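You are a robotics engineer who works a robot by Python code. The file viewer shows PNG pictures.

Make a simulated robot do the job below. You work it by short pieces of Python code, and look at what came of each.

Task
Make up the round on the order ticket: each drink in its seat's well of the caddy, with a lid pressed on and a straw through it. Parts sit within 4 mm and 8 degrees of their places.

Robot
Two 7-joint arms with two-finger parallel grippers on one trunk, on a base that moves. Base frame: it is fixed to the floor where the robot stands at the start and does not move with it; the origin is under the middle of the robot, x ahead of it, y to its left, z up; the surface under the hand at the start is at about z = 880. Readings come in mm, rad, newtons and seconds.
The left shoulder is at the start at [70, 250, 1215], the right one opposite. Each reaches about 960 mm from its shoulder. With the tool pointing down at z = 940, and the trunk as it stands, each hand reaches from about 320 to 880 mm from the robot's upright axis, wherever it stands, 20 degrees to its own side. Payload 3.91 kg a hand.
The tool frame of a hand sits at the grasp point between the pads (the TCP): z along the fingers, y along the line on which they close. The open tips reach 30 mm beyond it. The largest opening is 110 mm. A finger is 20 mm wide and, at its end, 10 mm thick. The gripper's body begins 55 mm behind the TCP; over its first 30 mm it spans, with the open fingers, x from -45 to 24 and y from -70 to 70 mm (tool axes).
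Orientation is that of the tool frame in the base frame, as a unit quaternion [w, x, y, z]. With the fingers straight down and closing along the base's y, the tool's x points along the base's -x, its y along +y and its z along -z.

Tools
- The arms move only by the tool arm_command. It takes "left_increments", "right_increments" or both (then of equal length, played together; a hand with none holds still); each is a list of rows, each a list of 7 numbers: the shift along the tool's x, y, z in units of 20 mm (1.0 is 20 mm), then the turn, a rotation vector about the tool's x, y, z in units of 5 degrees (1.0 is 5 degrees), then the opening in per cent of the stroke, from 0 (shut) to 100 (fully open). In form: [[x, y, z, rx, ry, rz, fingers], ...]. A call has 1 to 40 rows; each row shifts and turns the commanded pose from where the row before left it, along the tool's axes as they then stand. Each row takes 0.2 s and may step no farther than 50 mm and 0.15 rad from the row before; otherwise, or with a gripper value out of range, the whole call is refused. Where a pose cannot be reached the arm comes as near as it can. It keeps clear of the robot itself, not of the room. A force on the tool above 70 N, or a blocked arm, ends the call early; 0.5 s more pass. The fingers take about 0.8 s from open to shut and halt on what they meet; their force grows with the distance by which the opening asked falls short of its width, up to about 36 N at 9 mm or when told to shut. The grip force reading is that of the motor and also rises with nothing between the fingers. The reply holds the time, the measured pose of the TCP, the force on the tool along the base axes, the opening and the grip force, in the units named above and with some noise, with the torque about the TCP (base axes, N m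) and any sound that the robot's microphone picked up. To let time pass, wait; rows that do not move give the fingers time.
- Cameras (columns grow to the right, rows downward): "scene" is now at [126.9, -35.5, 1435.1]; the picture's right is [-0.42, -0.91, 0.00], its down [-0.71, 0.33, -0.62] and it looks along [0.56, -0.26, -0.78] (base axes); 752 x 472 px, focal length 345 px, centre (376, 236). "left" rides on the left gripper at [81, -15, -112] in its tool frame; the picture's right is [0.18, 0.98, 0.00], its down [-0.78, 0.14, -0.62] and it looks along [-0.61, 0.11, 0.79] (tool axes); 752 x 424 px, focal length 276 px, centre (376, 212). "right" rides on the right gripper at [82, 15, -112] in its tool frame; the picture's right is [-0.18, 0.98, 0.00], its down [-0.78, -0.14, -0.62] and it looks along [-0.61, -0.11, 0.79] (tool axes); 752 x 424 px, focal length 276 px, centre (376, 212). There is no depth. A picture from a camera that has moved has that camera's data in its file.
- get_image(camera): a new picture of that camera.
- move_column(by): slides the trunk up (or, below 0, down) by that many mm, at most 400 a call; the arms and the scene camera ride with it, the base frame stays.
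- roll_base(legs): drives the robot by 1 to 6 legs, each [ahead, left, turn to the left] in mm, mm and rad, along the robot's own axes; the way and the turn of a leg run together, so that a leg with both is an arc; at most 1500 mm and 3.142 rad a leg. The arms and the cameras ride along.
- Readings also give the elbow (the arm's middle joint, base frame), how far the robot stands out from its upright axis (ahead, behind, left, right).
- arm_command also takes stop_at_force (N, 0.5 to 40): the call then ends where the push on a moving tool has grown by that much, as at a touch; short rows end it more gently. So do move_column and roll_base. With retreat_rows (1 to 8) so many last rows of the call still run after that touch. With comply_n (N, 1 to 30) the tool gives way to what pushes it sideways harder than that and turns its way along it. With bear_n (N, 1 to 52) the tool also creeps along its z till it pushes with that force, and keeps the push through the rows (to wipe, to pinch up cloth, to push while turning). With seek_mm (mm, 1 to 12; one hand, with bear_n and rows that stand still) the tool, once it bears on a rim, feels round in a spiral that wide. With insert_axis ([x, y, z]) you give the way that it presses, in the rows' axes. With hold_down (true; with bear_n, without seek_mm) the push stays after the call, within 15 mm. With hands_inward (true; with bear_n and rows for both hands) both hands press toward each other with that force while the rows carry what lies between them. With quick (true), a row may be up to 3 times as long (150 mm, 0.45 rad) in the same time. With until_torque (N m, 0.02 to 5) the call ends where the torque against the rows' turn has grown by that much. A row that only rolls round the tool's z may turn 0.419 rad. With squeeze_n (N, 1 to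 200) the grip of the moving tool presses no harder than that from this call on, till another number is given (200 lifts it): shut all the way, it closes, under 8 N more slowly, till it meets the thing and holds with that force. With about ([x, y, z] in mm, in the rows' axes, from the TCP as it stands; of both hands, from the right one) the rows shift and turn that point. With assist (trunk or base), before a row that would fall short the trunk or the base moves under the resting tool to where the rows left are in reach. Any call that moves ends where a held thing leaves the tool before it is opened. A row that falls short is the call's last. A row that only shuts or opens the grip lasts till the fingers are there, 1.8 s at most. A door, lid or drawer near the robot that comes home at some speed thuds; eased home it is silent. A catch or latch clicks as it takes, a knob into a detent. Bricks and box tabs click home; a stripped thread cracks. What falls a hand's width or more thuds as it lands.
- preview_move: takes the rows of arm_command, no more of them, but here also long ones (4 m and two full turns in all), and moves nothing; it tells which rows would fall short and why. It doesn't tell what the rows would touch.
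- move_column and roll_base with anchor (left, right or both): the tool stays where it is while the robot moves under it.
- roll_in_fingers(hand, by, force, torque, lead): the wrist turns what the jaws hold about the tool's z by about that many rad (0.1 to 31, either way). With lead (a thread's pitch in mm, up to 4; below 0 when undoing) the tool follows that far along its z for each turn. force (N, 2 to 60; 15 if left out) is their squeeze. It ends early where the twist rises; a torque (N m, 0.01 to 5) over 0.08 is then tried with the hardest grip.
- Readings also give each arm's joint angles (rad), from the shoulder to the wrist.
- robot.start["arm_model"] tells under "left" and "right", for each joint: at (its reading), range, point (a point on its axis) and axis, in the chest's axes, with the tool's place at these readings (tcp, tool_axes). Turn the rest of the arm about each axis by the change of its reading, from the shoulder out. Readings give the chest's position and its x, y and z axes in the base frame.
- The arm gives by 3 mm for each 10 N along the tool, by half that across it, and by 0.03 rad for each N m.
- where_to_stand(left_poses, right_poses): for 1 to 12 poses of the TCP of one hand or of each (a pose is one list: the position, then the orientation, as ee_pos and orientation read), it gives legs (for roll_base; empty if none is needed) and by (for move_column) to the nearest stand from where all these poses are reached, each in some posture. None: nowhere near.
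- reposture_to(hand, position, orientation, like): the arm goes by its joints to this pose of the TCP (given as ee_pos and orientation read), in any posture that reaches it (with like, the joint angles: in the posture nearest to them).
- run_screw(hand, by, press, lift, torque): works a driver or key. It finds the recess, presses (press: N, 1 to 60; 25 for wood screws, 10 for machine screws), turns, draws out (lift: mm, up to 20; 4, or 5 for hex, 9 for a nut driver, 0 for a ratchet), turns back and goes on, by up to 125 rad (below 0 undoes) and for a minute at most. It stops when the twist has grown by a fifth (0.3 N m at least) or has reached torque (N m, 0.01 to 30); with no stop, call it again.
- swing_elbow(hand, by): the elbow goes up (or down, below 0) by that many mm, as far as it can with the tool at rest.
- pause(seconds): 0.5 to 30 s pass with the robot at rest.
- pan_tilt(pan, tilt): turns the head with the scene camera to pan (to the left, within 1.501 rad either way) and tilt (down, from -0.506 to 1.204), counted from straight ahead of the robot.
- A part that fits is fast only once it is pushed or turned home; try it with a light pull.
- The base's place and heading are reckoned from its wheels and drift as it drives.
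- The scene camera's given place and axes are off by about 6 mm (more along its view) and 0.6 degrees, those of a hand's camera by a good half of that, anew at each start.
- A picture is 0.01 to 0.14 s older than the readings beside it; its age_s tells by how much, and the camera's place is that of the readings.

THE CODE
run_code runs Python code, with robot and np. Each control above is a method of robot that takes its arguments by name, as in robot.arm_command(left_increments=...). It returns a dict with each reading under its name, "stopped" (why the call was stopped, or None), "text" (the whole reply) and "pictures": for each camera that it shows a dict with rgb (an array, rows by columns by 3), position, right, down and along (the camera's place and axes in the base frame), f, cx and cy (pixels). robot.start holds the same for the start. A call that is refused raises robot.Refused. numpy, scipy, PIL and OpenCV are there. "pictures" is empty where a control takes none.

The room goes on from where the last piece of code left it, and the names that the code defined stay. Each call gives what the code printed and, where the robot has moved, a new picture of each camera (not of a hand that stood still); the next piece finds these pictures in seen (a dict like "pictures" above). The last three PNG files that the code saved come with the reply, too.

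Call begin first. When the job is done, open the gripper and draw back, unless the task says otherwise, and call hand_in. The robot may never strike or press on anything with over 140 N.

Request:
begin()

```text
The code runs in /workdir/runs/start0.
clock: 0.0
left_ee_pos: [571.1, 1.1, 1187.9]
left_orientation: [-0.001, 0.0, 1.0, 0.001]
left_wrist_force: [-0.1, 0.6, 0.6]
left_torque: [0.0, 0.03, -0.01]
left_opening: 110.0
left_grip_force: 0.2
left_joint angles: [1.731, 0.279, -1.354, 1.55, -1.419, 1.831, -1.834]
left_elbow: [452.0, 341.0, 1278.8]
right_ee_pos: [416.2, -399.3, 1213.3]
right_orientation: [-0.001, 0.0, 1.0, 0.001]
right_wrist_force: [1.5, 0.2, 0.7]
right_torque: [0.02, 0.01, 0.04]
right_opening: 110.1
right_grip_force: 0.1
right_joint angles: [-0.049, 2.084, 0.311, 2.098, 2.135, -1.511, 0.606]
right_elbow: [99.1, -594.6, 1414.8]
trunk travel left (down, up): [-650.0, 290.0]
robot x, y, heading: [-1.9, -1.9, 0.003]
stands out: [618.0, 290.0, 413.0, 685.0]
chest position: [3.8, -2.0, 1214.0]
chest axes: [[1.0, 0.0, -0.0034], [0.0, 1.0, 0.0014], [0.0034, -0.0014, 1.0]]
head pan, tilt: [-0.435, 0.895]
at 0 s; pictures: scene, right, left
```

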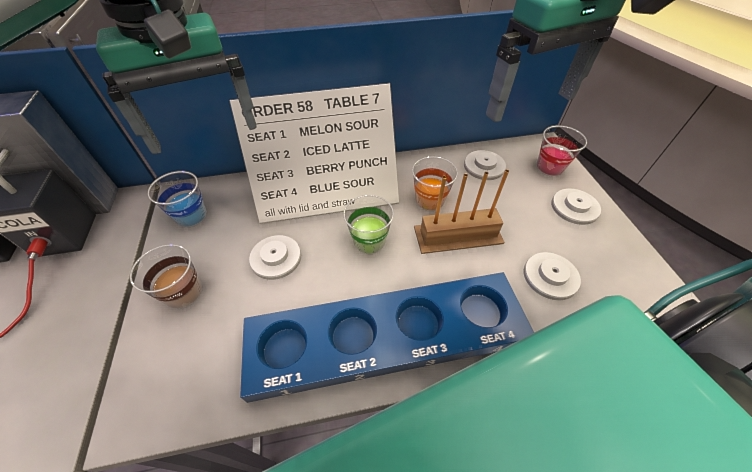

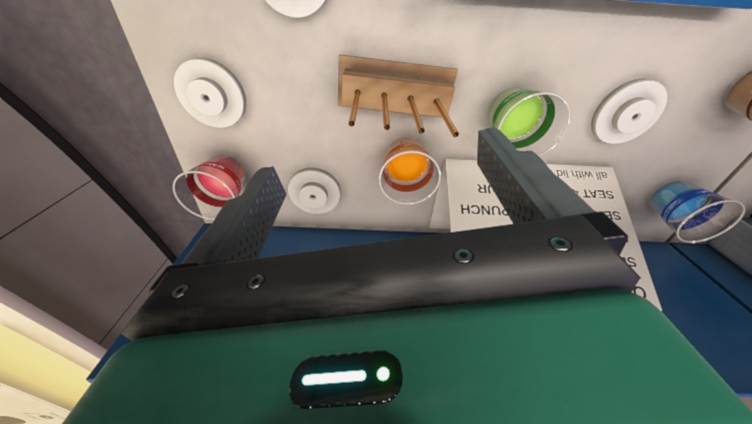

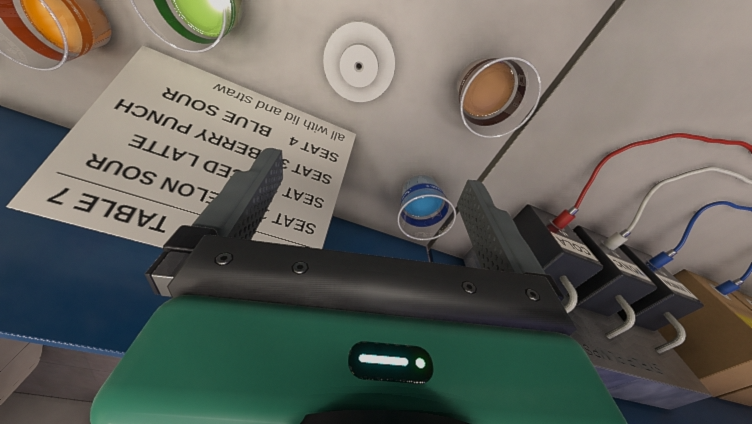

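```python
import numpy as np, cv2
from PIL import Image
np.set_printoptions(precision=3, suppress=True, linewidth=160)
S=robot.start
print(S.keys())
for k,p in S['pictures'].items():
    print(k, {kk:(vv if kk!='rgb' else vv.shape) for kk,vv in p.items()})
print(S['arm_model'])
def save(p,name,box=None,s=2):
    im=p['rgb'] if isinstance(p,dict) else p
    if box is not None:
        im=im[box[1]:box[3],box[0]:box[2]]
    im=cv2.resize(np.ascontiguousarray(im),None,fx=s,fy=s,interpolation=cv2.INTER_CUBIC)
    Image.fromarray(im).save(name)
save(S['pictures']['scene'],'a.png',(100,60,660,420),3)
```

```text
dict_keys(['stopped', 'text', 'clock', 'left_ee_pos', 'left_orientation', 'left_wrist_force', 'left_torque', 'left_opening', 'left_grip_force', 'left_joint angles', 'left_elbow', 'right_ee_pos', 'right_orientation', 'right_wrist_force', 'right_torque', 'right_opening', 'right_grip_force', 'right_joint angles', 'right_elbow', 'trunk travel left (down, up)', 'robot x, y, heading', 'stands out', 'chest position', 'chest axes', 'head pan, tilt', 'pictures', 'arm_model'])
scene {'position': array([ 126.9,  -35.5, 1435.1]), 'right': array([-0.421, -0.907,  0.   ]), 'down': array([-0.71 ,  0.329, -0.623]), 'along': array([ 0.565, -0.262, -0.782]), 'f': 344.9, 'cx': 376.0, 'cy': 236.0, 'age_s': 0.045, 'rgb': (472, 752, 3)}
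right {'position': array([ 335.5, -385.1, 1324.1]), 'right': array([0.178, 0.984, 0.   ]), 'down': array([ 0.775, -0.141,  0.616]), 'along': array([ 0.606, -0.11 , -0.788]), 'f': 275.6, 'cx': 376.0, 'cy': 212.0, 'age_s': 0.038, 'rgb': (424, 752, 3)}
left {'position': array([ 489.4,  -15. , 1299.6]), 'right': array([-0.178,  0.984, -0.001]), 'down': array([0.777, 0.141, 0.614]), 'along': array([ 0.604,  0.108, -0.789]), 'f': 275.6, 'cx': 376.0, 'cy': 212.0, 'age_s': 0.046, 'rgb': (424, 752, 3)}
{'left': {'at': [1.73206, 0.27873, -1.3542, 1.5495, -1.41825, 1.83137, -1.83399], 'range': [[-1.15192, 2.96706], [-0.40143, 2.56563], [-2.56563, 2.56563], [0.03491, 2.51327], [-2.86234, 2.86234], [-2.00713, 2.00713], [-3.00197, 3.00197]], 'point': [[65.9, 176.1, 0.3], [65.9, 251.7, 0.2], [179.7, 284.8, 19.1], [449.9, 343.1, 68.2], [498.3, 238.6, 102.1], [561.3, 4.0, 167.7], [561.6, 3.9, 112.7]], 'axis': [[0.0, -1.0, 0.0014], [-0.1639, 0.0014, 0.9865], [-0.9484, -0.2754, -0.1572], [0.2184, -0.208, -0.9534], [-0.25, 0.9325, -0.2607], [0.9655, 0.2603, 0.0051], [-0.0057, 0.0018, 1.0]], 'slides': [False, False, False, False, False, False, False], 'tcp': [562.3, 3.6, -22.3], 'tool_axes': [[-1.0, -0.0001, -0.0057], [-0.0001, 1.0, -0.0018], [0.0057, -0.0018, -1.0]]}, 'right': {'at': [-0.04904, 2.08462, 0.31102, 2.09841, 2.13436, -1.51163, 0.60511], 'range': [[-1.15192, 2.96706], [-0.40143, 2.56563], [-2.56563, 2.56563], [0.03491, 2.51327], [-2.86234, 2.86234], [-2.00713, 2.00713], [-3.00197, 3.00197]], 'point': [[65.9, -172.7, 0.8], [65.9, -248.3, 0.9], [68.6, -352.7, 60.0], [94.1, -593.3, 202.3], [201.4, -539.6, 206.4], [408.0, -396.6, 192.5], [408.3, -396.7, 137.5]], 'axis': [[0.0, -1.0, 0.0014], [-0.999, 0.0001, 0.0456], [0.0224, -0.8701, 0.4923], [-0.2678, 0.4692, 0.8415], [0.8209, 0.5683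, -0.0556], [0.5694, -0.8221, 0.0047], [0.0057, -0.0018, -1.0]], 'slides': [False, False, False, False, False, False, False], 'tcp': [409.0, -396.9, 2.5], 'tool_axes': [[-1.0, -0.0006, -0.0057], [-0.0006, 1.0, -0.0018], [0.0057, -0.0018, -1.0]]}}
at 0 s; pictures: a.png
```

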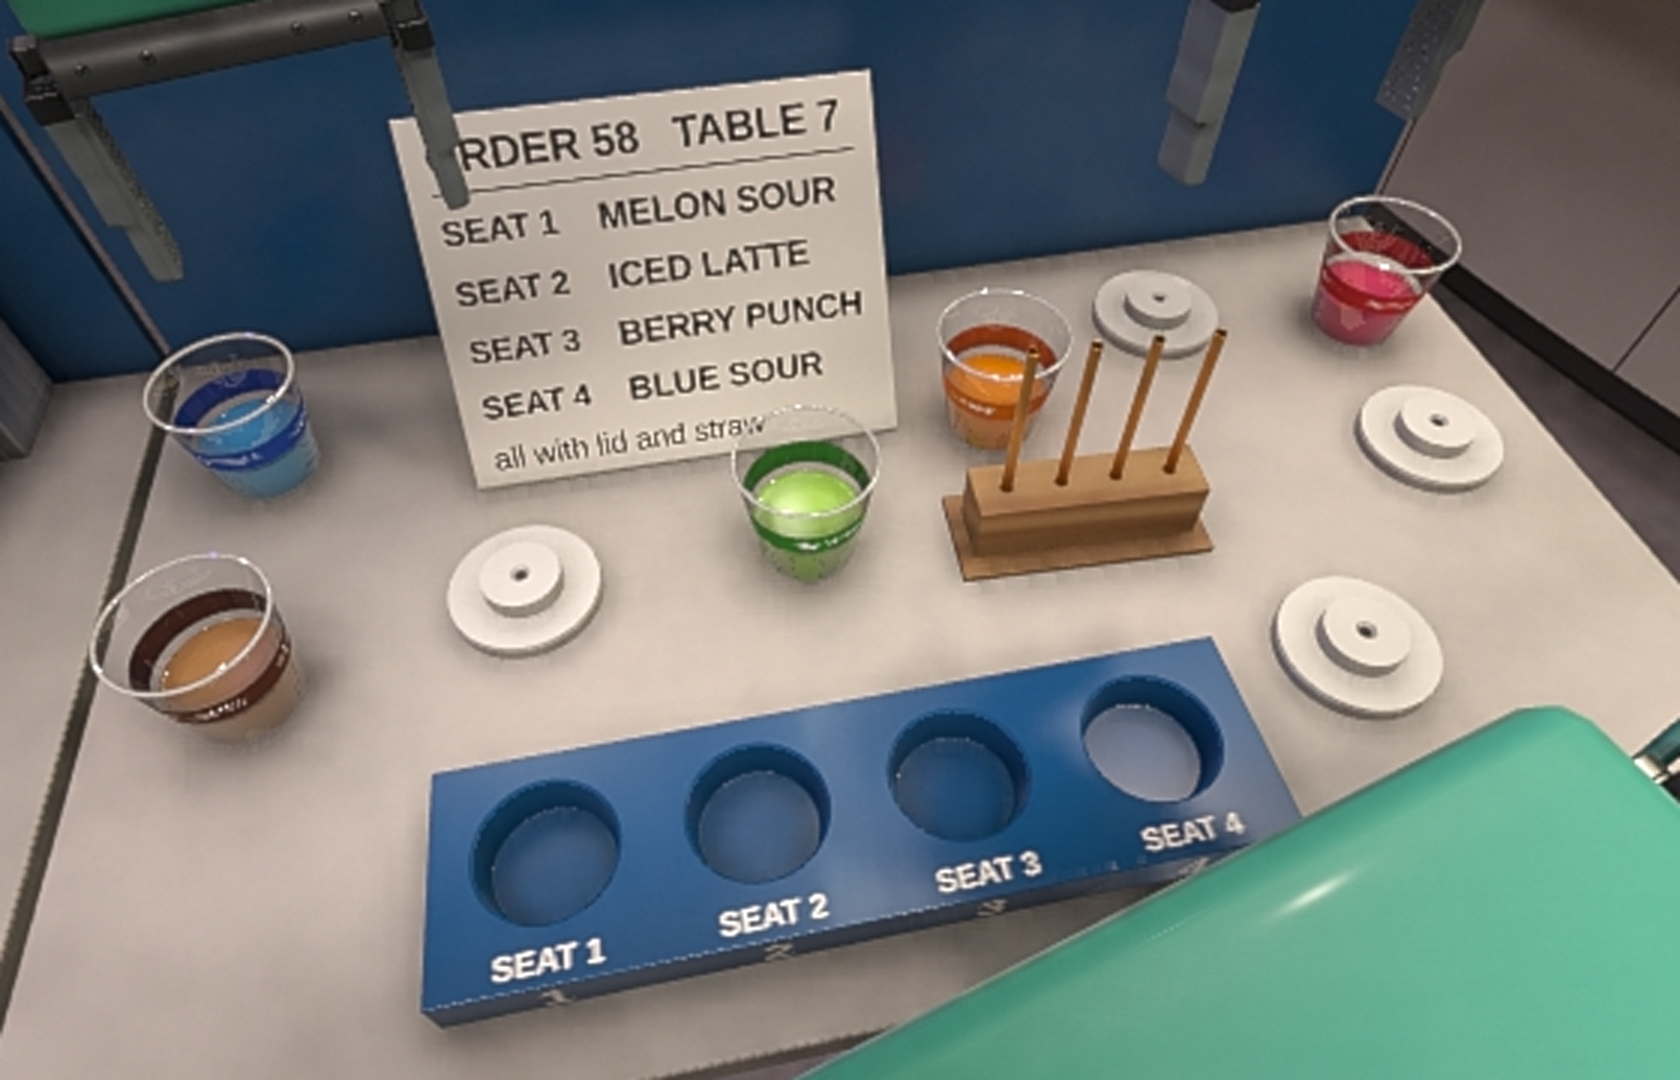

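```python
from scipy.spatial.transform import Rotation as R
def ray(p,u,v):
    d=p['along']+p['right']*(u-p['cx'])/p['f']+p['down']*(v-p['cy'])/p['f']
    return np.array(p['position'],float), d/np.linalg.norm(d)
def onz(p,u,v,z):
    o,d=ray(p,u,v); return o+d*(z-o[2])/d[2]
def proj(p,X):
    X=np.asarray(X,float)-p['position']
    M=np.array([p['right'],p['down'],p['along']])
    c=X@np.linalg.inv(M)
    return np.stack([p['cx']+p['f']*c[...,0]/c[...,2],p['cy']+p['f']*c[...,1]/c[...,2]],-1)
def tri(obs):
    A=np.zeros((3,3));b=np.zeros(3)
    for p,u,v in obs:
        o,d=ray(p,u,v);M=np.eye(3)-np.outer(d,d);A+=M;b+=M@o
    X=np.linalg.solve(A,b)
    return X,[np.round(proj(p,X)-[u,v],1) for p,u,v in obs]
P0=S['pictures'];sc,rr,ll=P0['scene'],P0['right'],P0['left']
print('lidA',tri([(sc,273.3,251.5),(rr,637,116),(ll,359,66)]))
print('lidB',tri([(sc,486,159.3),(rr,312,197)]))
print('lidC',tri([(sc,579.3,200.3),(rr,206,98)]))
print('lidD',onz(sc,555,270,900))
print('straw1',tri([(sc,444,177),(rr,456,134)]))
print('straw4',tri([(sc,507,171),(rr,351,124)]))
print('green rim',tri([(sc,369,213),(rr,533,123)]))
print('orange rim',tri([(sc,435,171.5),(rr,410,178)]))
print('red rim',tri([(sc,564,138),(rr,203,196)]))
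print('blue rim',tri([(sc,174,188),(rr,711,222),(ll,426,217)]))
print('brown rim',tri([(sc,161,268),(ll,500,97)]))
for n,(u,v) in dict(w1=(282,344),w2=(352.5,331),w3=(419.5,318.5),w4=(484,306),c1=(244,318),c2=(504,272),c3=(240,396)).items():
    print(n,onz(sc,u,v,920),onz(sc,u,v,930))
for u,v in [(83,470),(118,187),(560,135),(695,300),(262,434),(260,222),(399,202)]:
    print((u,v),onz(sc,u,v,880))
```

```text
lidA (array([554.647, -21.747, 906.221]), [array([0.8, 0.5]), array([-2.2,  5.5]), array([ 3. , -5.3])])
lidB (array([ 609.753, -554.142,  900.811]), [array([1.5, 1.3]), array([1.5, 2.1])])
lidC (array([ 407.215, -640.816,  914.839]), [array([2. , 0.3]), array([2.8, 1.7])])
lidD [ 302.246 -479.771  900.   ]
straw1 (array([ 466.569, -320.731, 1047.756]), [array([2.1, 2.2]), array([2.3, 4.2])])
straw4 (array([ 436.02 , -426.318, 1047.608]), [array([2.4, 1.6]), array([2.9, 3.8])])
green rim (array([ 506.697, -203.029,  971.075]), [array([2.6, 3.2]), array([2.6, 5. ])])
orange rim (array([ 560.105, -371.449,  967.873]), [array([1.4, 1.7]), array([1.4, 2.7])])
red rim (array([ 532.318, -688.638,  972.471]), [array([2.9, 0.9]), array([3.8, 2.3])])
blue rim (array([729.188, 109.443, 974.684]), [array([ 1.5, -0.4]), array([-1.2,  2.2]), array([ 3.3, -2. ])])
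brown rim (array([554.831, 148.717, 960.733]), [array([ 2.8, -0. ]), array([3.2, 1.3])])
w1 [367.917  10.931 920.   ] [363.238  10.03  930.   ]
w2 [341.843 -94.744 920.   ] [337.67  -93.594 930.   ]
w3 [ 316.064 -200.236  920.   ] [ 312.392 -197.038  930.   ]
w4 [ 290.732 -307.246  920.   ] [ 287.552 -301.97   930.   ]
c1 [435.366  54.86  920.   ] [429.377  53.106 930.   ]
c2 [ 330.301 -378.639  920.   ] [ 326.353 -371.977  930.   ]
c3 [319.981  83.833 920.   ] [316.233  81.517 930.   ]
(83, 470) [329.999 301.583 880.   ]
(118, 187) [911.24  260.114 880.   ]
(560, 135) [ 634.115 -815.023  880.   ]
(695, 300) [ 154.038 -678.526  880.   ]
(262, 434) [271.297  74.847 880.   ]
(260, 222) [665.959 -13.856 880.   ]
(399, 202) [ 594.081 -308.926  880.   ]
at 0 s; pictures: none, as the robot has not moved
```

```python
import time
ST={'r':S}
def upd(r):
    ST['r']=r; return r
def q2R(q): return R.from_quat([q[1],q[2],q[3],q[0]]).as_matrix()
def R2q(M):
    q=R.from_matrix(M).as_quat(); return [q[3],q[0],q[1],q[2]]
def pose(h,r=None):
    r=r or ST['r']
    return np.array(r[h+'_ee_pos'],float), q2R(r[h+'_orientation'])
RD=np.diag([-1.,1,-1])
def Rdown(yaw,tilt=0,roll=0):
    # yaw deg about base z (0: camera on robot side, looking ahead); tilt: fingers swing toward look direction
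    return R.from_euler('z',yaw,degrees=True).as_matrix()@R.from_euler('y',-tilt,degrees=True).as_matrix()@R.from_euler('x',roll,degrees=True).as_matrix()@RD
GR={'left':100.,'right':100.}
def mkrows(p0,R0,p1,R1,g,v=30,w=0.12,smooth=True,n=None):
    p0=np.asarray(p0,float);p1=np.asarray(p1,float)
    rv=R.from_matrix(R0.T@R1).as_rotvec()
    L=np.linalg.norm(p1-p0);A=np.linalg.norm(rv)
    k=1.5 if smooth else 1
    if n is None: n=max(1,int(np.ceil(k*max(L/v,A/w))))
    t=np.linspace(0,1,n+1)
    s=3*t**2-2*t**3 if smooth else t
    rows=[]
    for i in range(n):
        Ri=R0@R.from_rotvec(rv*s[i]).as_matrix()
        d=Ri.T@((p1-p0)*(s[i+1]-s[i]))/20
        rows.append([*map(float,d),*map(float,rv*(s[i+1]-s[i])/np.radians(5)),float(g)])
    return rows
def brief(h,r=None):
    r=r or ST['r']
    p,M=pose(h,r)
    print(h,'t',r['clock'],'p',p,'z',M[:,2],'yaw %.1f'%np.degrees(np.arctan2(-M[1,0],-M[0,0])),'F',np.array(r[h+'_wrist_force']),'T',np.array(r[h+'_torque']),'open',r[h+'_opening'],'gf',r[h+'_grip_force'],'stopped',r['stopped'])
def cmd(h,rows,**kw):
    r=None
    for i in range(0,len(rows),40):
        r=upd(robot.arm_command(**{h+'_increments':rows[i:i+40]},**kw))
        if r['stopped']: break
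    return r
def move(h,p1,R1=None,g=None,v=30,w=0.12,smooth=True,quiet=False,n=None,**kw):
    p0,R0=pose(h)
    if R1 is None: R1=R0
    if g is not None: GR[h]=g
    r=cmd(h,mkrows(p0,R0,p1,R1,GR[h],v,w,smooth,n),**kw)
    if not quiet or r['stopped']: brief(h)
    if r['stopped'] or np.linalg.norm(pose(h)[0]-p1)>5: print('!!',r['text'])
    return r
def prev(h,wps):
    p0,R0=pose(h);rows=[]
    for p1,R1 in wps:
        rows+=mkrows(p0,R0,p1,R1,GR[h],n=1,smooth=False);p0,R0=np.array(p1,float),R1
    r=robot.preview_move(**{h+'_increments':rows});print(r['text']);return r
def P(p,M): return [*map(float,p),*map(float,R2q(M))]
for yaw in (-14,76,-104):
    for name,p in dict(w1=(366,10,960),w2=(340,-95,960),w3=(315,-200,960),w4=(290,-305,960),green=(507,-203,950),red=(532,-688,950),blue=(729,109,950),brown=(555,149,950)).items():
        out=[]
        for h in ('left','right'):
            r=robot.where_to_stand(**{h+'_poses':[P(p,Rdown(yaw))]})
            out.append((r.get('legs'),r.get('by')))
        print(yaw,name,out)
print(r)
```

```text
-14 w1 [([], 0.0), ([], 0.0)]
-14 w2 [([], 0.0), ([], 0.0)]
-14 w3 [([], 0.0), ([], 100.0)]
-14 w4 [([[0.0, -75.0, 0.0]], 0.0), ([], 100.0)]
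-14 green [([[75.0, 0.0, 0.0]], 0.0), ([], 0.0)]
-14 red [([[150.0, -300.0, 0.0], [0.0, 0.0, -0.524]], 0.0), ([[0.0, -75.0, 0.0]], 0.0)]
-14 blue [([[75.0, 0.0, 0.0]], 0.0), ([[75.0, 75.0, 0.0], [0.0, 0.0, 0.262]], 0.0)]
-14 brown [([], 0.0), ([[75.0, 0.0, 0.0]], 0.0)]
76 w1 [([], 0.0), ([], 0.0)]
76 w2 [([], 0.0), ([], 0.0)]
76 w3 [([], 0.0), ([], 100.0)]
76 w4 [([[0.0, -75.0, 0.0]], 0.0), ([], 100.0)]
76 green [([[75.0, 0.0, 0.0]], 0.0), ([], 0.0)]
76 red [([[150.0, -300.0, 0.0], [0.0, 0.0, -0.524]], 0.0), ([[0.0, -75.0, 0.0]], 0.0)]
76 blue [([[75.0, 0.0, 0.0]], 0.0), ([[75.0, 75.0, 0.0], [0.0, 0.0, 0.262]], 0.0)]
76 brown [([], 0.0), ([[75.0, 0.0, 0.0]], 0.0)]
-104 w1 [([], 0.0), ([], 0.0)]
-104 w2 [([], 0.0), ([], 0.0)]
-104 w3 [([], 0.0), ([], 100.0)]
-104 w4 [([[0.0, -75.0, 0.0]], 0.0), ([], 100.0)]
-104 green [([[75.0, 0.0, 0.0]], 0.0), ([], 0.0)]
-104 red [([[150.0, -300.0, 0.0], [0.0, 0.0, -0.524]], 0.0), ([[0.0, -75.0, 0.0]], 0.0)]
-104 blue [([[75.0, 0.0, 0.0]], 0.0), ([[75.0, 75.0, 0.0], [0.0, 0.0, 0.262]], 0.0)]
-104 brown [([], 0.0), ([[75.0, 0.0, 0.0]], 0.0)]
{'stopped': None, 'text': 'legs: [[75.0, 0.0, 0.0]]\nby: 0.0', 'legs': [[75.0, 0.0, 0.0]], 'by': 0.0, 'pictures': {}}
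at 0 s; pictures: scene
```

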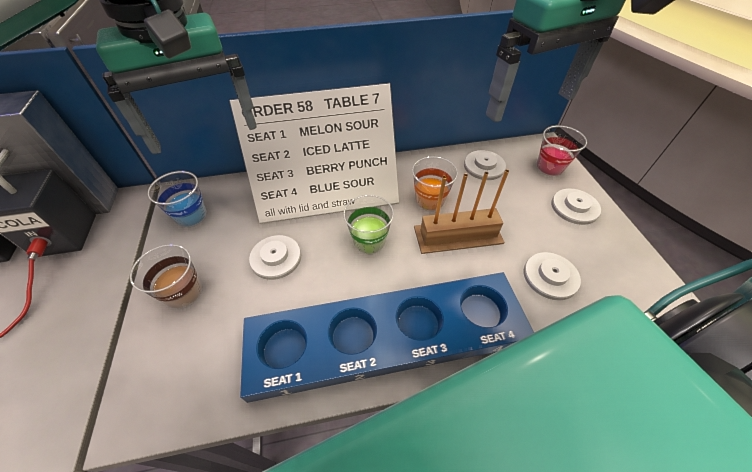

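```python
VW=[]
def snap(h,tag=''):
    r=robot.get_image(camera=h)
    p=dict(r['pictures'][h]); p['tag']=tag; p['cam']=h
    if h!='scene':
        rr_=r if (h+'_ee_pos') in r else ST['r']
        p['ee']=pose(h,rr_)
    VW.append(p); print('view',len(VW)-1,h,tag); return p
prev('left',[((520,160,1150),Rdown(0,10)),((520,160,1060),Rdown(0,15))])
move('left',(520,160,1150),Rdown(0,10))
p=snap('left')
move('left',(520,160,1060),Rdown(0,15))
p=snap('left')
save(p,'a.png',None,2)
print(robot.get_image(camera='left').keys())
```

```text
every row is in reach
left t 2.5 p [ 518.8  159.7 1148.5] z [ 0.167 -0.002 -0.986] yaw -0.1 F [-0.5  0.5 -0.5] T [0.01 0.   0.01] open 110.0 gf 0.0 stopped None
view 0 left 
left t 4.7 p [ 518.7  160.7 1061.3] z [ 0.266 -0.    -0.964] yaw -0.1 F [ 0.2 -1.1  0.8] T [-0.01  0.02 -0.05] open 110.0 gf 0.0 stopped None
view 1 left 
dict_keys(['stopped', 'text', 'taken', 'pictures'])
at 5 s; pictures: scene, left, a.png
```

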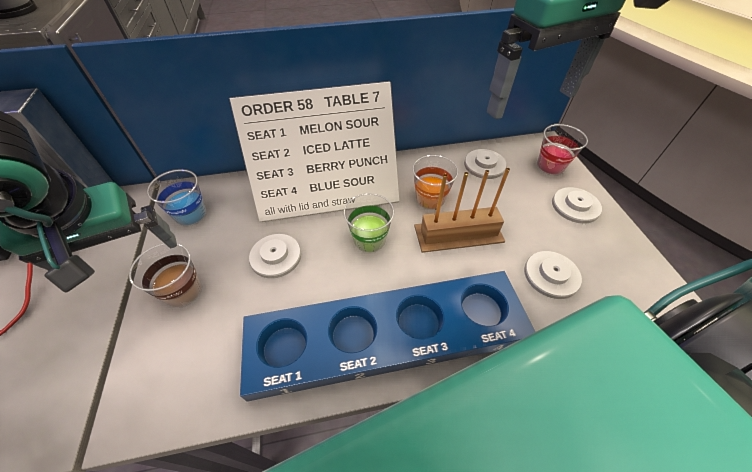

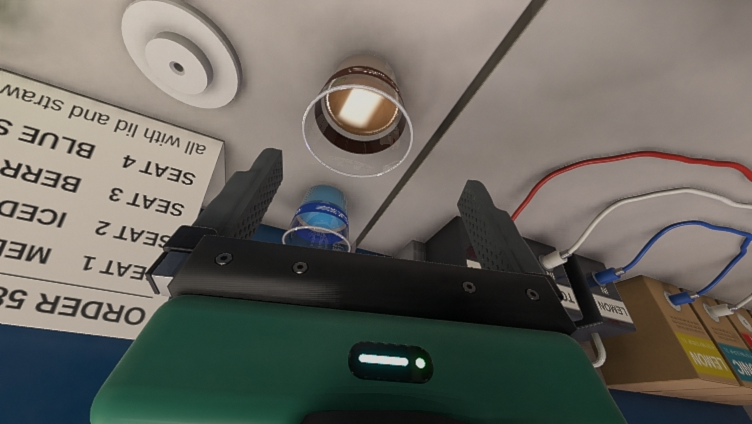

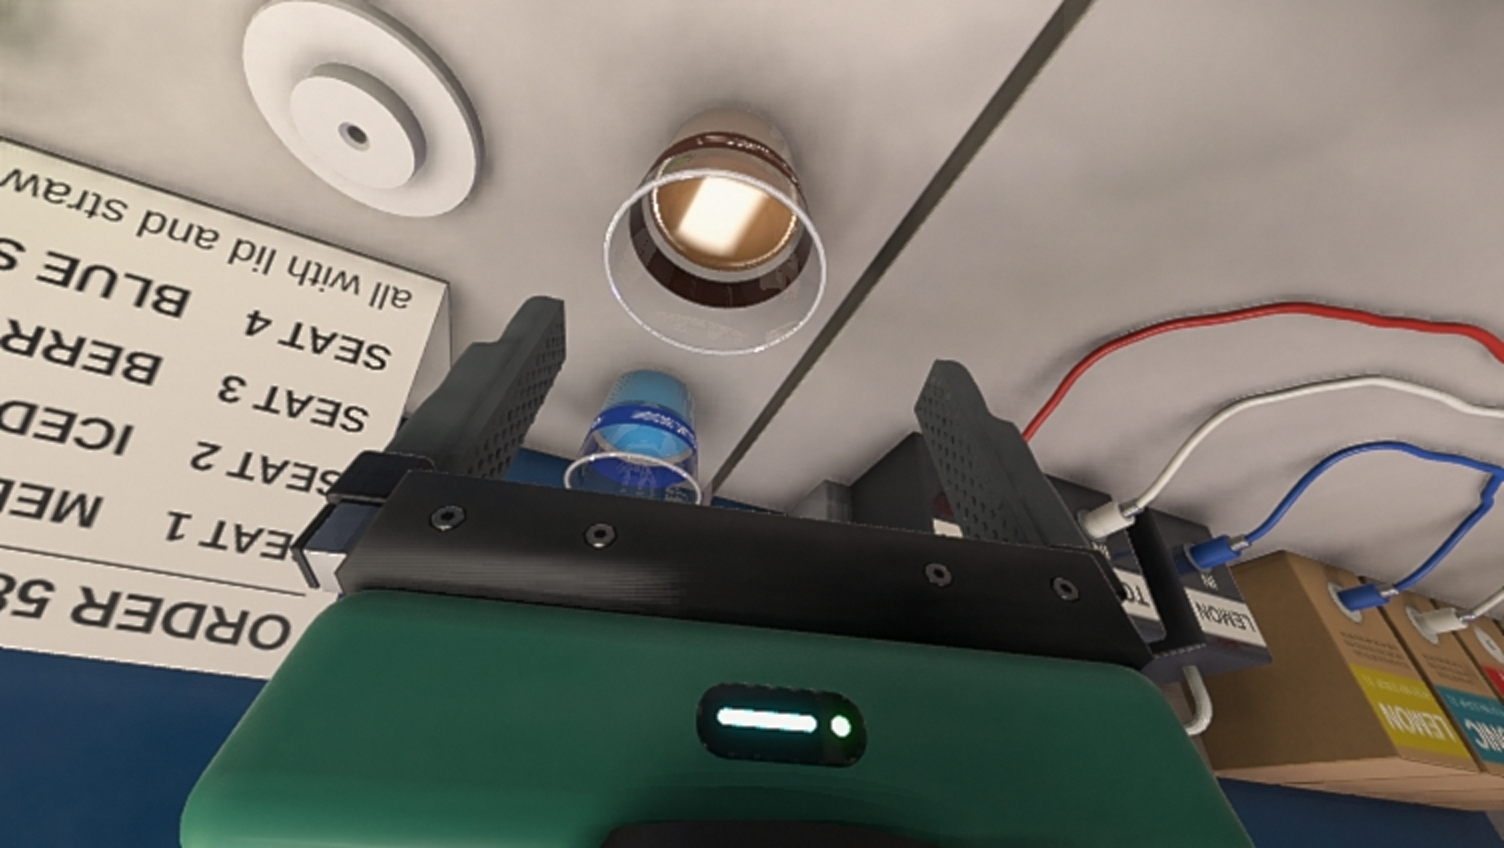

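```python
prev('left',[((470,165,1000),Rdown(0,35))])
move('left',(470,165,1000),Rdown(0,35),v=20)
p=snap('left')
def crop(p,X,name,half=60,s=6,flip=True):
    u,v=proj(p,X); u=int(round(u));v=int(round(v))
    im=cv2.copyMakeBorder(p['rgb'],300,300,300,300,cv2.BORDER_CONSTANT)[v+300-half:v+300+half,u+300-half:u+300+half]
    im=cv2.resize(np.ascontiguousarray(im),None,fx=s,fy=s,interpolation=cv2.INTER_CUBIC)
    if flip: im=im[::-1,::-1]
    if name: Image.fromarray(np.ascontiguousarray(im)).save(name)
    return im
crop(p,(555,149,930),'a.png',80,6)
```

```text
every row is in reach
left t 6.3 p [473.  162.  999.3] z [ 0.574  0.002 -0.819] yaw -0.0 F [-0.8 -0.8 -0.8] T [ 0.03 -0.01 -0.01] open 110.0 gf 0.1 stopped None
view 2 left
at 7 s; pictures: scene, left, a.png
```

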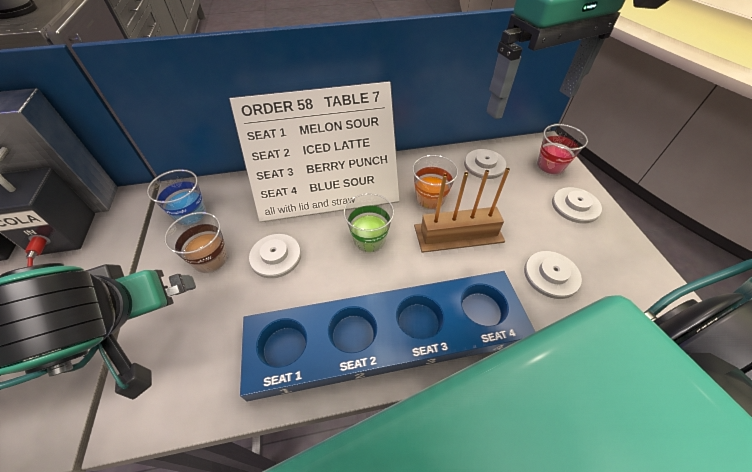

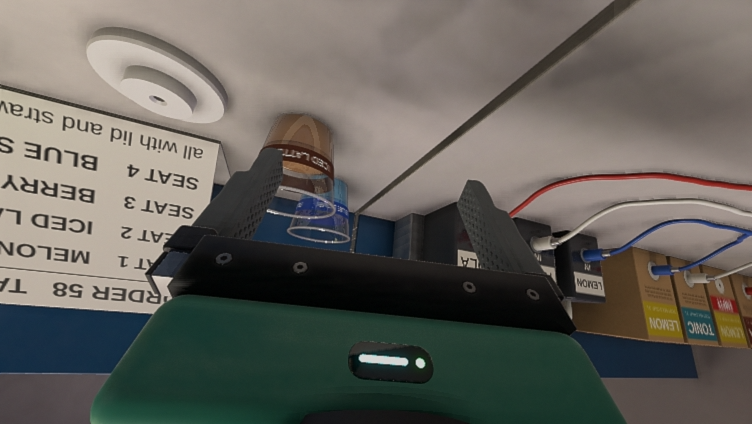

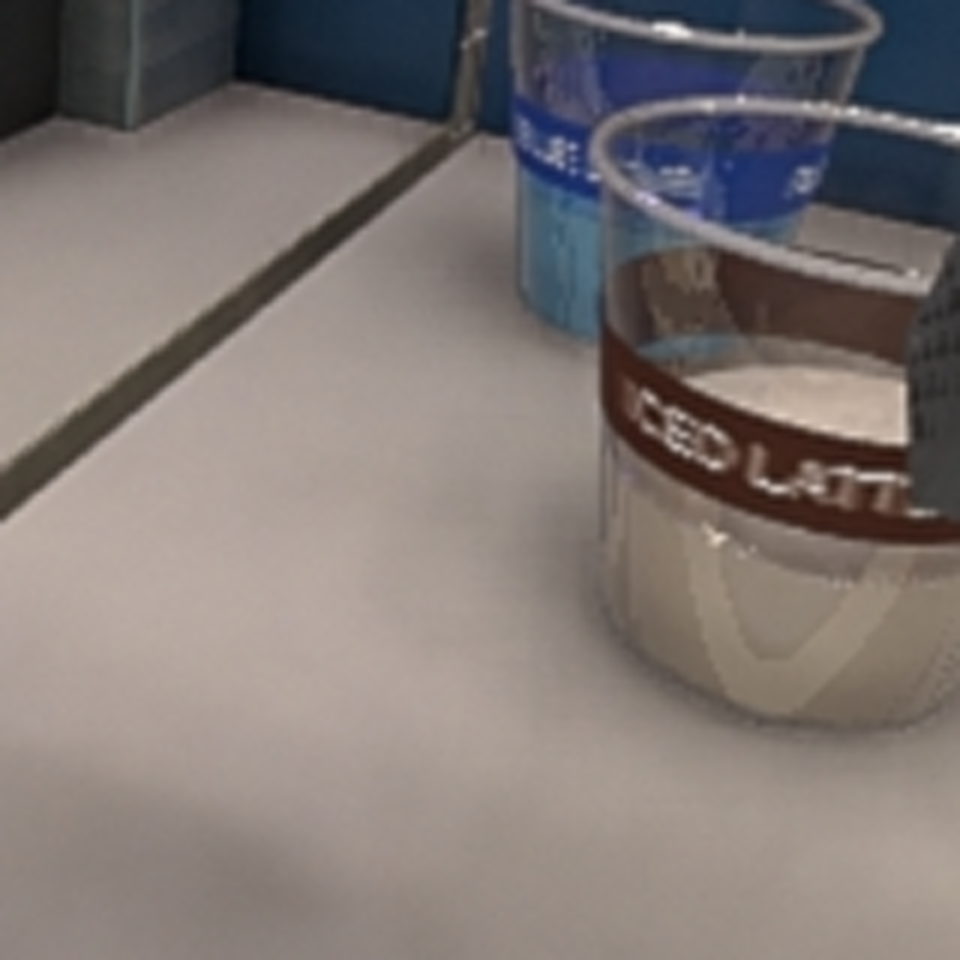

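```python
print(ST['r']['text'])
print(ST['r'].keys())
save(seen['scene'],'a.png',(0,130,330,420),4)
save(VW[2],'b.png',None,2)
print(onz(seen['scene'],195,235,968), onz(sc,161,268,968))
print(mkrows(*VW[1]['ee'],np.array((470,165,1000.)),Rdown(0,35),100,20))
```

```text
clock: 6.3
left_ee_pos: [473.0, 162.0, 999.3]
left_orientation: [0.301, 0.0, 0.954, 0.001]
left_wrist_force: [-0.8, -0.8, -0.8]
left_torque: [0.03, -0.01, -0.01]
left_opening: 110.0
left_grip_force: 0.1
left_joint angles: [1.47, 0.833, -1.658, 2.429, -2.353, 1.548, -1.513]
left_elbow: [351.0, 534.4, 1182.3]
right_ee_pos: [416.4, -399.1, 1213.4]
right_orientation: [-0.001, 0.0, 1.0, 0.001]
right_wrist_force: [-0.6, -0.1, 0.2]
right_torque: [-0.03, 0.04, 0.03]
right_opening: 110.1
right_grip_force: 0.1
right_joint angles: [-0.049, 2.087, 0.316, 2.089, 2.142, -1.518, 0.6]
right_elbow: [100.6, -598.3, 1412.8]
left joints allow a turn about the tool's z of: [2.094, -5.236]
trunk travel left (down, up): [-650.0, 290.0]
robot x, y, heading: [-1.9, -1.9, 0.003]
stands out: [497.0, 290.0, 603.0, 683.0]
chest position: [2.3, -1.6, 1210.3]
chest axes: [[1.0, 0.0, -0.0028], [0.0, 1.0, 0.0007], [0.0028, -0.0007, 1.0]]
head pan, tilt: [-0.435, 0.895]
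dict_keys(['stopped', 'text', 'clock', 'left_ee_pos', 'left_orientation', 'left_wrist_force', 'left_torque', 'left_opening', 'left_grip_force', 'left_joint angles', 'left_elbow', 'right_ee_pos', 'right_orientation', 'right_wrist_force', 'right_torque', 'right_opening', 'right_grip_force', 'right_joint angles', 'right_elbow', "left joints allow a turn about the tool's z of", 'trunk travel left (down, up)', 'robot x, y, heading', 'stands out', 'chest position', 'chest axes', 'head pan, tilt', 'pictures'])
[594.051  91.625 968.   ] [550.18  150.063 968.   ]
[[0.23422038036628692, 0.015507569971600379, 0.17097733915740806, -0.0005129816680559917, -0.29035085410021266, -0.001626969992113995, 100.0], [0.5961868646530721, 0.03883402004391166, 0.4124729113762998, -0.0012824541701399795, -0.7258771352505317, -0.004067424980284988, 100.0], [0.80741439532439, 0.05070794193790292, 0.4860835169730472, -0.0016671904211819734, -0.9436402758256912, -0.005287652474370485, 100.0], [0.8446380294509224, 0.05102350776572919, 0.41803072552870796, -0.0016671904211819737, -0.9436402758256915, -0.005287652474370486, 100.0], [0.6739520651193417, 0.039511577594293114, 0.26703597224766795, -0.0012824541701399797, -0.7258771352505319, -0.0040674249802849895, 100.0], [0.27579619246162146, 0.015890463113632573, 0.08953700473215452, -0.000512981668055991, -0.2903508541002122, -0.0016269699921139928, 100.0]]
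at 7 s; pictures: a.png, b.png
```

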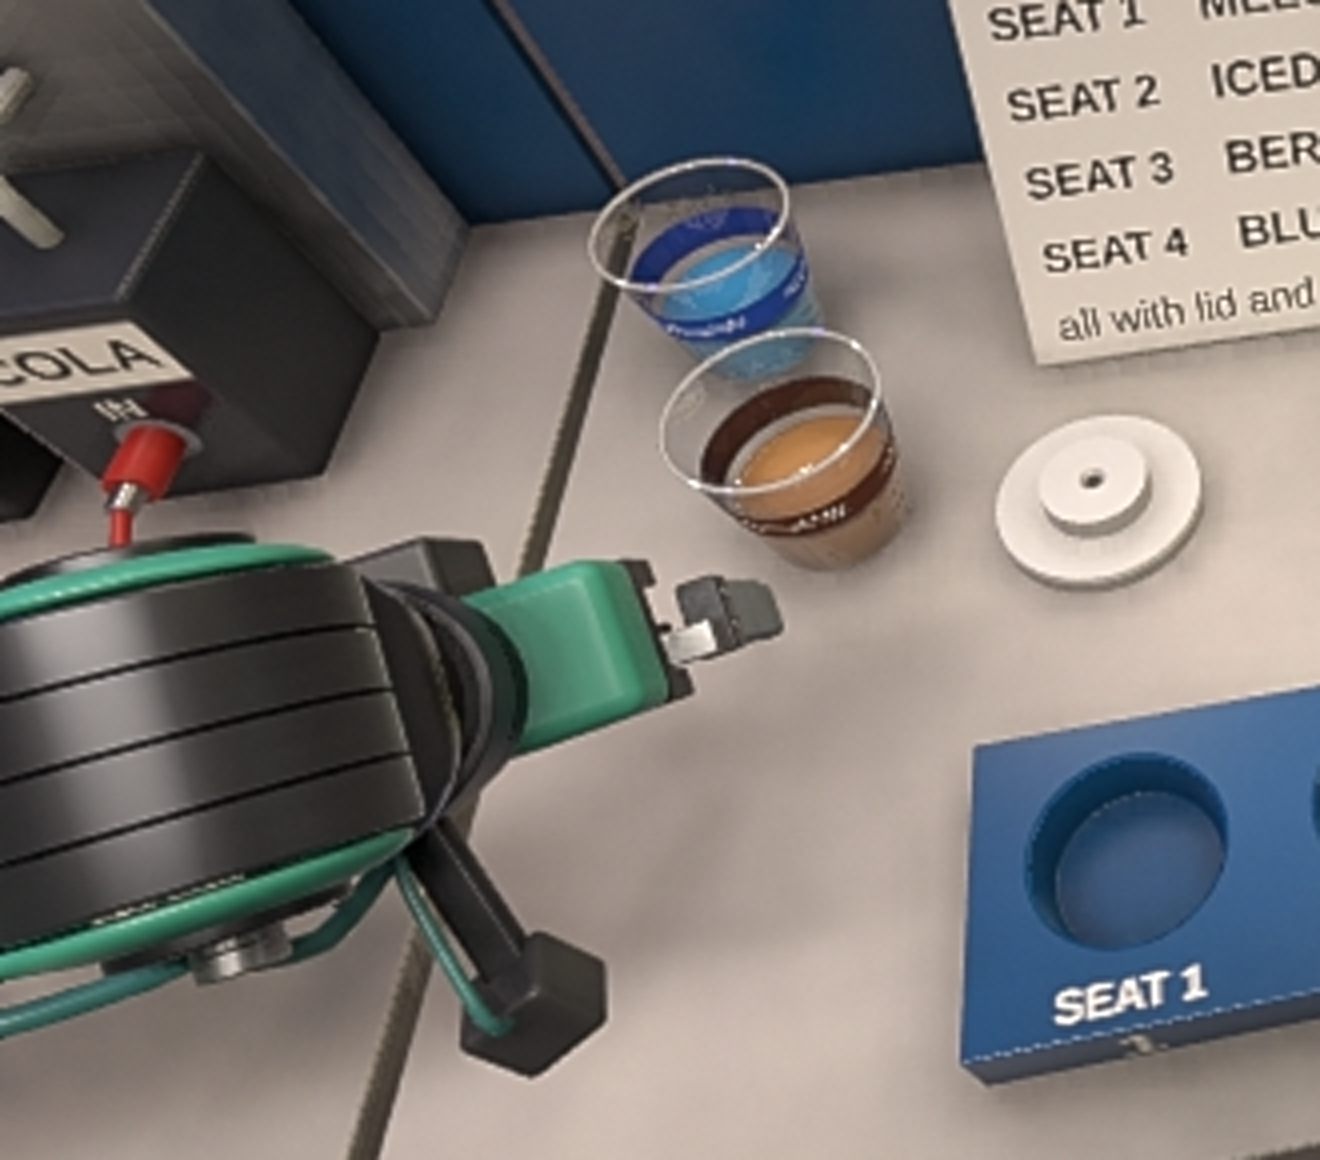

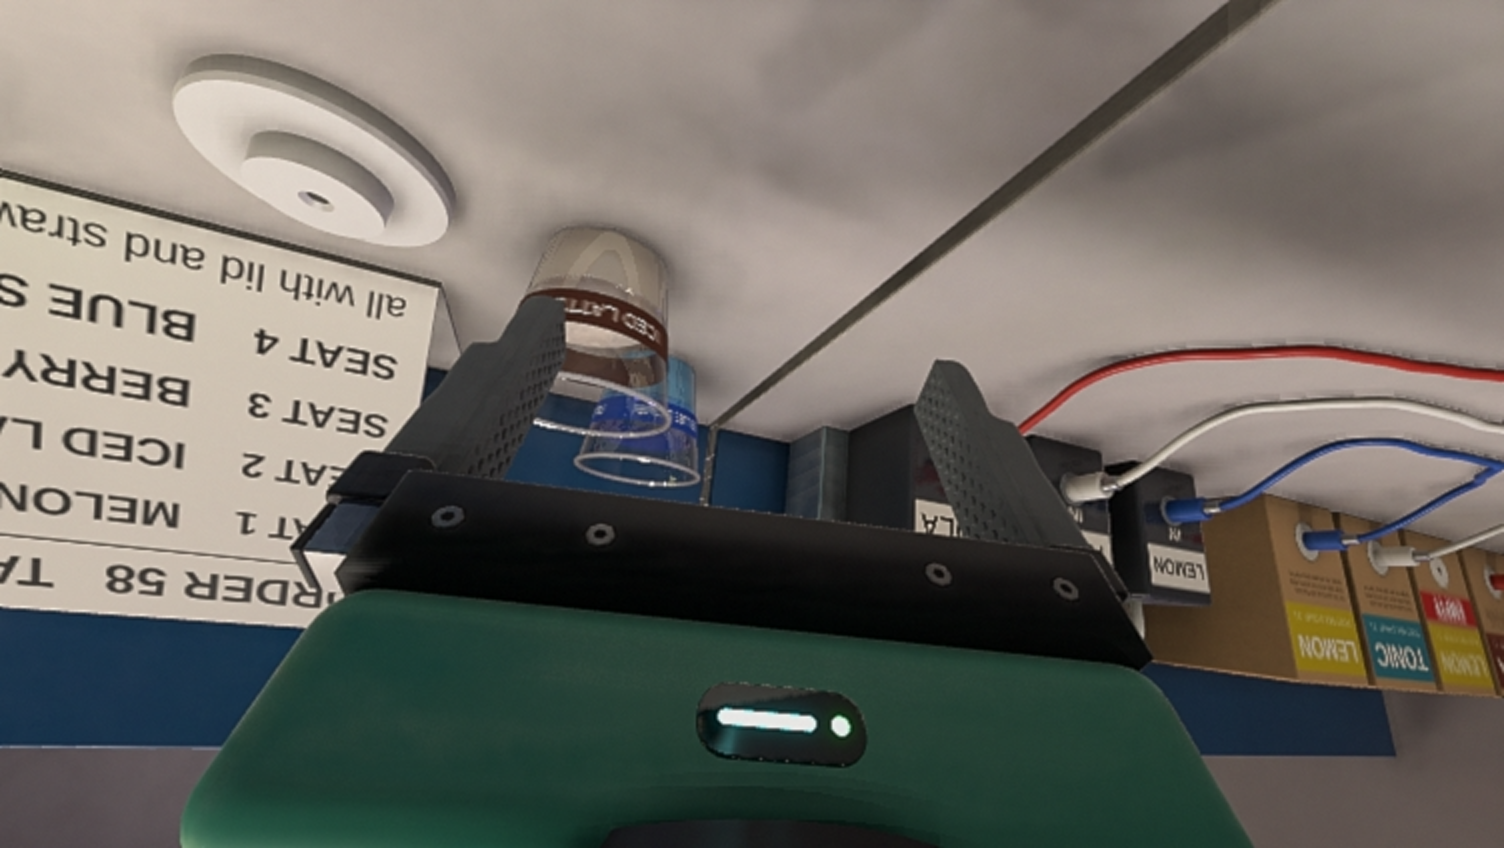

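```python
LOG=[]
def upd(r):
    ST['r']=r; LOG.append({k:v for k,v in r.items() if k!='pictures'}); return r
def brief(h,r=None):
    r=r or ST['r']
    p,M=pose(h,r)
    print(h,'t',r['clock'],'p',p,'z',M[:,2],'yaw %.1f'%np.degrees(np.arctan2(-M[1,0],-M[0,0])),'F',np.array(r[h+'_wrist_force']),'T',np.array(r[h+'_torque']),'open',r[h+'_opening'],'gf',r[h+'_grip_force'],'stopped',r['stopped'])
    print('    q',np.array(r[h+'_joint angles']),'elb',r[h+'_elbow'],'chest',r['chest position'], [ (k,r[k]) for k in r if 'sound' in k or 'hear' in k or 'mic' in k])
upd(robot.pause(seconds=1));brief('left')
p=snap('left','brown side')
r=prev('left',[((470,165,1060),Rdown(0,35))]);print({k:v for k,v in r.items() if k!='pictures'})
for z in (1020,1050,1090):
    move('left',(470,165,z),Rdown(0,35),v=10)
```

```text
left t 8.4 p [472.9 162.1 999.3] z [ 0.574  0.002 -0.819] yaw -0.0 F [-0.1 -0.2 -1. ] T [0.03 0.   0.04] open 110.0 gf 0.0 stopped None
    q [ 1.471  0.833 -1.658  2.429 -2.351  1.548 -1.513] elb [351.0, 534.4, 1182.3] chest [2.2, -1.5, 1210.3] []
view 3 left brown side
every row is in reach
{'stopped': None, 'text': 'every row is in reach', 'every row is in reach': ''}
left t 9.4 p [ 469.7  165.8 1021.8] z [ 0.574  0.    -0.819] yaw -0.0 F [ 0.2 -0.8 -0.1] T [0.03 0.   0.01] open 110.0 gf 0.0 stopped None
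    q [ 1.496  0.85  -1.635  2.442 -2.306  1.555 -1.527] elb [345.9, 538.8, 1194.5] chest [3.8, -1.2, 1218.4] []
left t 10.8 p [ 468.   167.2 1051. ] z [ 0.574  0.001 -0.819] yaw -0.2 F [ 0.1 -0.1 -1.5] T [0.01 0.   0.  ] open 110.0 gf 0.0 stopped None
    q [ 1.548  0.852 -1.585  2.457 -2.217  1.587 -1.539] elb [347.5, 539.2, 1211.4] chest [3.8, -1.2, 1218.4] []
left t 12.4 p [ 469.   166.3 1090.5] z [ 0.569 -0.001 -0.823] yaw 0.6 F [-0.6  0.4 -0.2] T [0.02 0.01 0.01] open 110.0 gf 0.0 stopped None
    q [ 1.618  0.848 -1.51   2.445 -2.086  1.618 -1.559] elb [351.2, 536.7, 1234.8] chest [3.7, -1.1, 1218.4] []
at 12 s; pictures: scene, left
```

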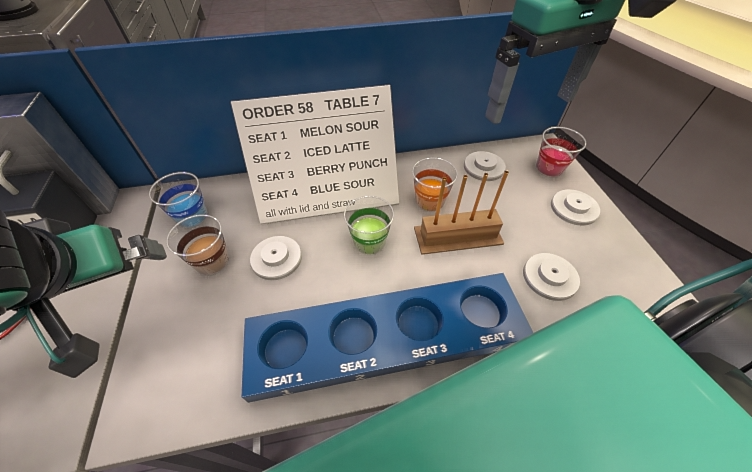

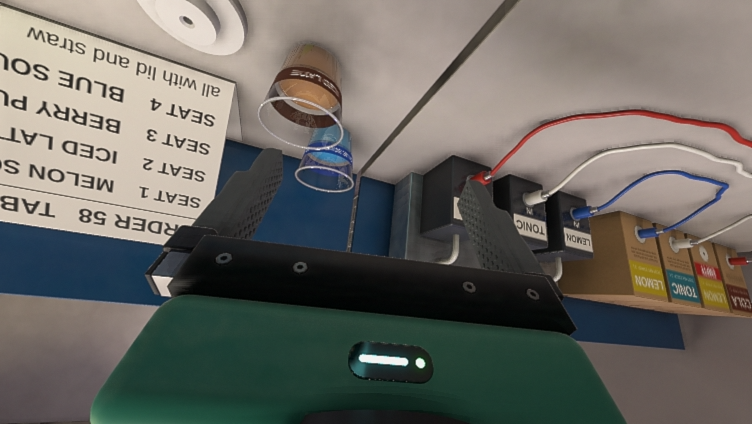

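```python
print('ticket top right',tri([(sc,389.5,83.5),(ll,7,208)]))
print('ticket top left',tri([(sc,230,99),(VW[1],146,338)]))
print('ticket bottom left',tri([(sc,259.5,222.5),(ll,355,133),(VW[1],224,141),(VW[2],219,141)]))
wps=[((500,100,1130),Rdown(0,10)),((520,60,1130),Rdown(-14,0)),((430,20,1130),Rdown(-14,-10))]
prev('left',wps)
ims=[]
for p_,M in wps:
    move('left',p_,M,v=20,w=0.08); ims.append(snap('left')['rgb'])
Image.fromarray(np.vstack(ims)).save('a.png')
```

```text
ticket top right (array([ 708.601, -334.27 , 1091.389]), [array([-0.1,  0.9]), array([-1.8,  1.2])])
ticket top left (array([ 769.725,  -44.085, 1094.032]), [array([2.6, 2.4]), array([1.8, 5. ])])
ticket bottom left (array([660.756, -14.844, 883.347]), [array([1.1, 0. ]), array([2., 1.]), array([-0.3,  0.1]), array([-0.9, -0.3])])
every row is in reach
left t 14.5 p [ 502.4   97.6 1128.6] z [ 0.183  0.004 -0.983] yaw -0.0 F [0.8 0.1 0.2] T [-0.02 -0.04  0.01] open 110.0 gf 0.0 stopped None
    q [ 1.688  0.606 -1.421  2.058 -1.569  1.696 -1.695] elb [409.8, 463.0, 1257.8] chest [3.0, -1.2, 1216.4] []
view 4 left 
left t 16.1 p [ 517.8   60.3 1130.8] z [-0.002 -0.002 -1.   ] yaw -14.1 F [ 0.2 -0.5  0.7] T [-0.02  0.01  0.04] open 110.0 gf 0.1 stopped None
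    q [ 1.665  0.48  -1.403  1.855 -1.431  1.745 -1.993] elb [431.0, 417.2, 1253.7] chest [3.1, -1.4, 1216.4] []
view 5 left 
left t 18.3 p [ 432.    20.5 1129.2] z [-0.173  0.043 -0.984] yaw -14.1 F [0.1 0.6 0.1] T [0.05 0.02 0.02] open 110.0 gf 0.0 stopped None
    q [ 1.724  0.382 -1.457  1.943 -1.201  1.716 -1.784] elb [443.7, 380.0, 1272.1] chest [4.3, -0.4, 1213.8] []
view 6 left
at 18 s; pictures: scene, left, a.png
```

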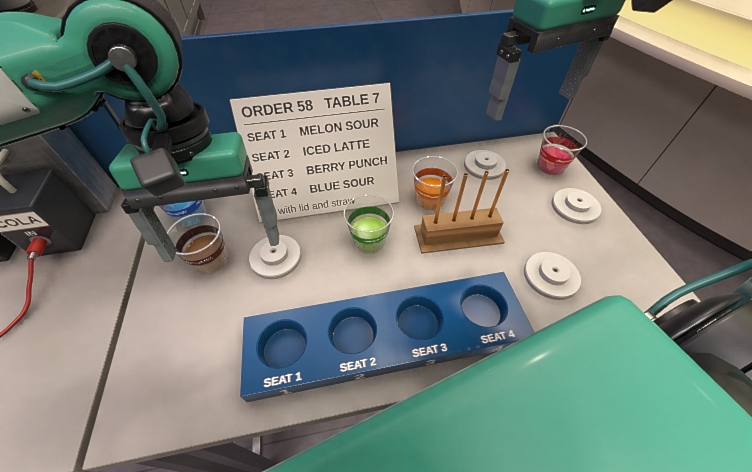

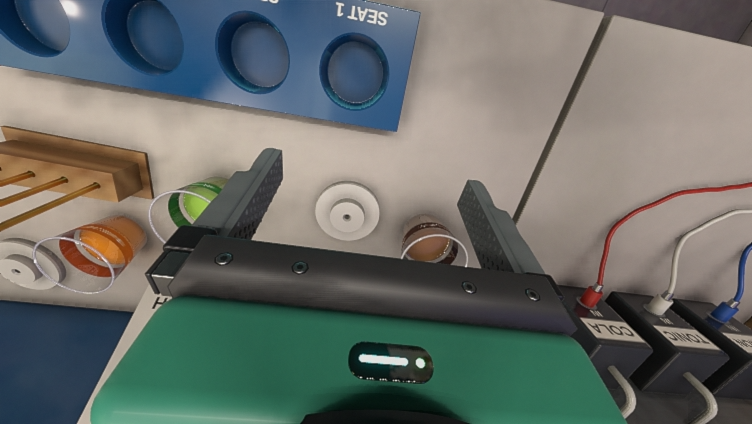

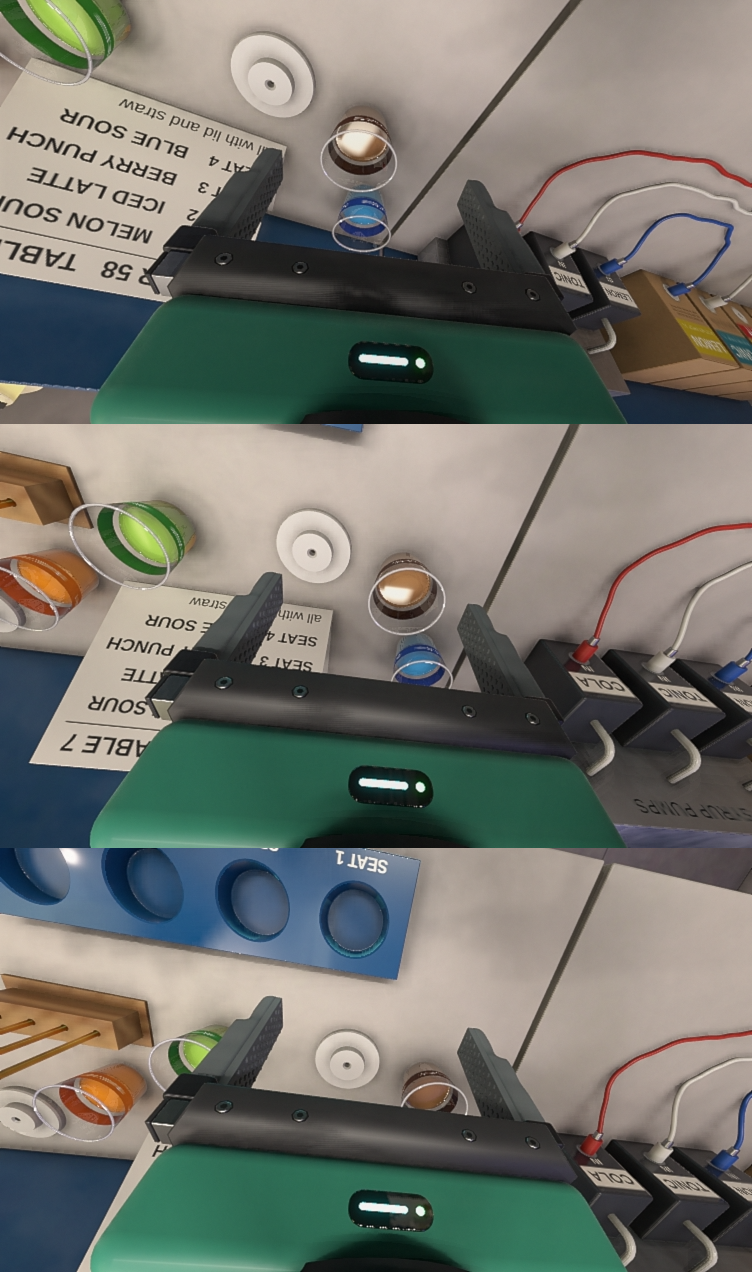

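```python
wps=[((480,30,1110),Rdown(-70,0)),((490,-20,1110),Rdown(30,-5)),((490,-30,1110),Rdown(76,0)),((470,-20,1110),Rdown(140,0))]
prev('left',wps)
ims=[]
for p_,M in wps:
    move('left',p_,M,v=20,w=0.12); ims.append(snap('left')['rgb'])
Image.fromarray(np.vstack([np.hstack(ims[:2]),np.hstack(ims[2:])])).save('a.png')
```

```text
every row is in reach
left t 21.4 p [ 479.3   30.3 1110.9] z [ 0.003  0.    -1.   ] yaw -70.2 F [-1.  -0.4 -0.4] T [ 0.02 -0.01 -0.01] open 110.0 gf 0.0 stopped None
    q [ 1.648  0.424 -1.41   1.943 -1.44   1.721 -2.831] elb [442.3, 395.5, 1243.7] chest [3.8, -1.8, 1212.0] []
view 7 left 
left t 25.9 p [ 490.4  -21.2 1109.5] z [-0.074 -0.047 -0.996] yaw 30.0 F [-0.7 -0.9 -0.2] T [0.   0.03 0.02] open 110.0 gf 0.1 stopped None
    q [ 1.7    0.318 -1.496  1.803 -1.349  1.613 -1.115] elb [453.2, 355.0, 1266.5] chest [3.5, -2.6, 1214.9] []
view 8 left 
left t 28.5 p [ 491.   -29.1 1110. ] z [-0.002 -0.001 -1.   ] yaw 76.0 F [ 0.5  0.6 -0.3] T [-0.02  0.02  0.04] open 110.0 gf 0.1 stopped None
    q [ 1.777  0.281 -1.573  1.81  -1.368  1.574 -0.283] elb [452.9, 342.5, 1295.3] chest [3.5, -2.8, 1214.7] []
view 9 left 
left t 31.7 p [ 469.   -19.9 1109.8] z [ 0.001  0.004 -1.   ] yaw 140.5 F [-0.8 -0.3 -0.4] T [ 0.01  0.   -0.03] open 110.0 gf 0.0 stopped None
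    q [ 1.859  0.302 -1.642  1.885 -1.309  1.504  0.873] elb [440.9, 349.9, 1322.9] chest [3.3, -1.7, 1212.9] []
view 10 left
at 32 s; pictures: scene, left, a.png
```

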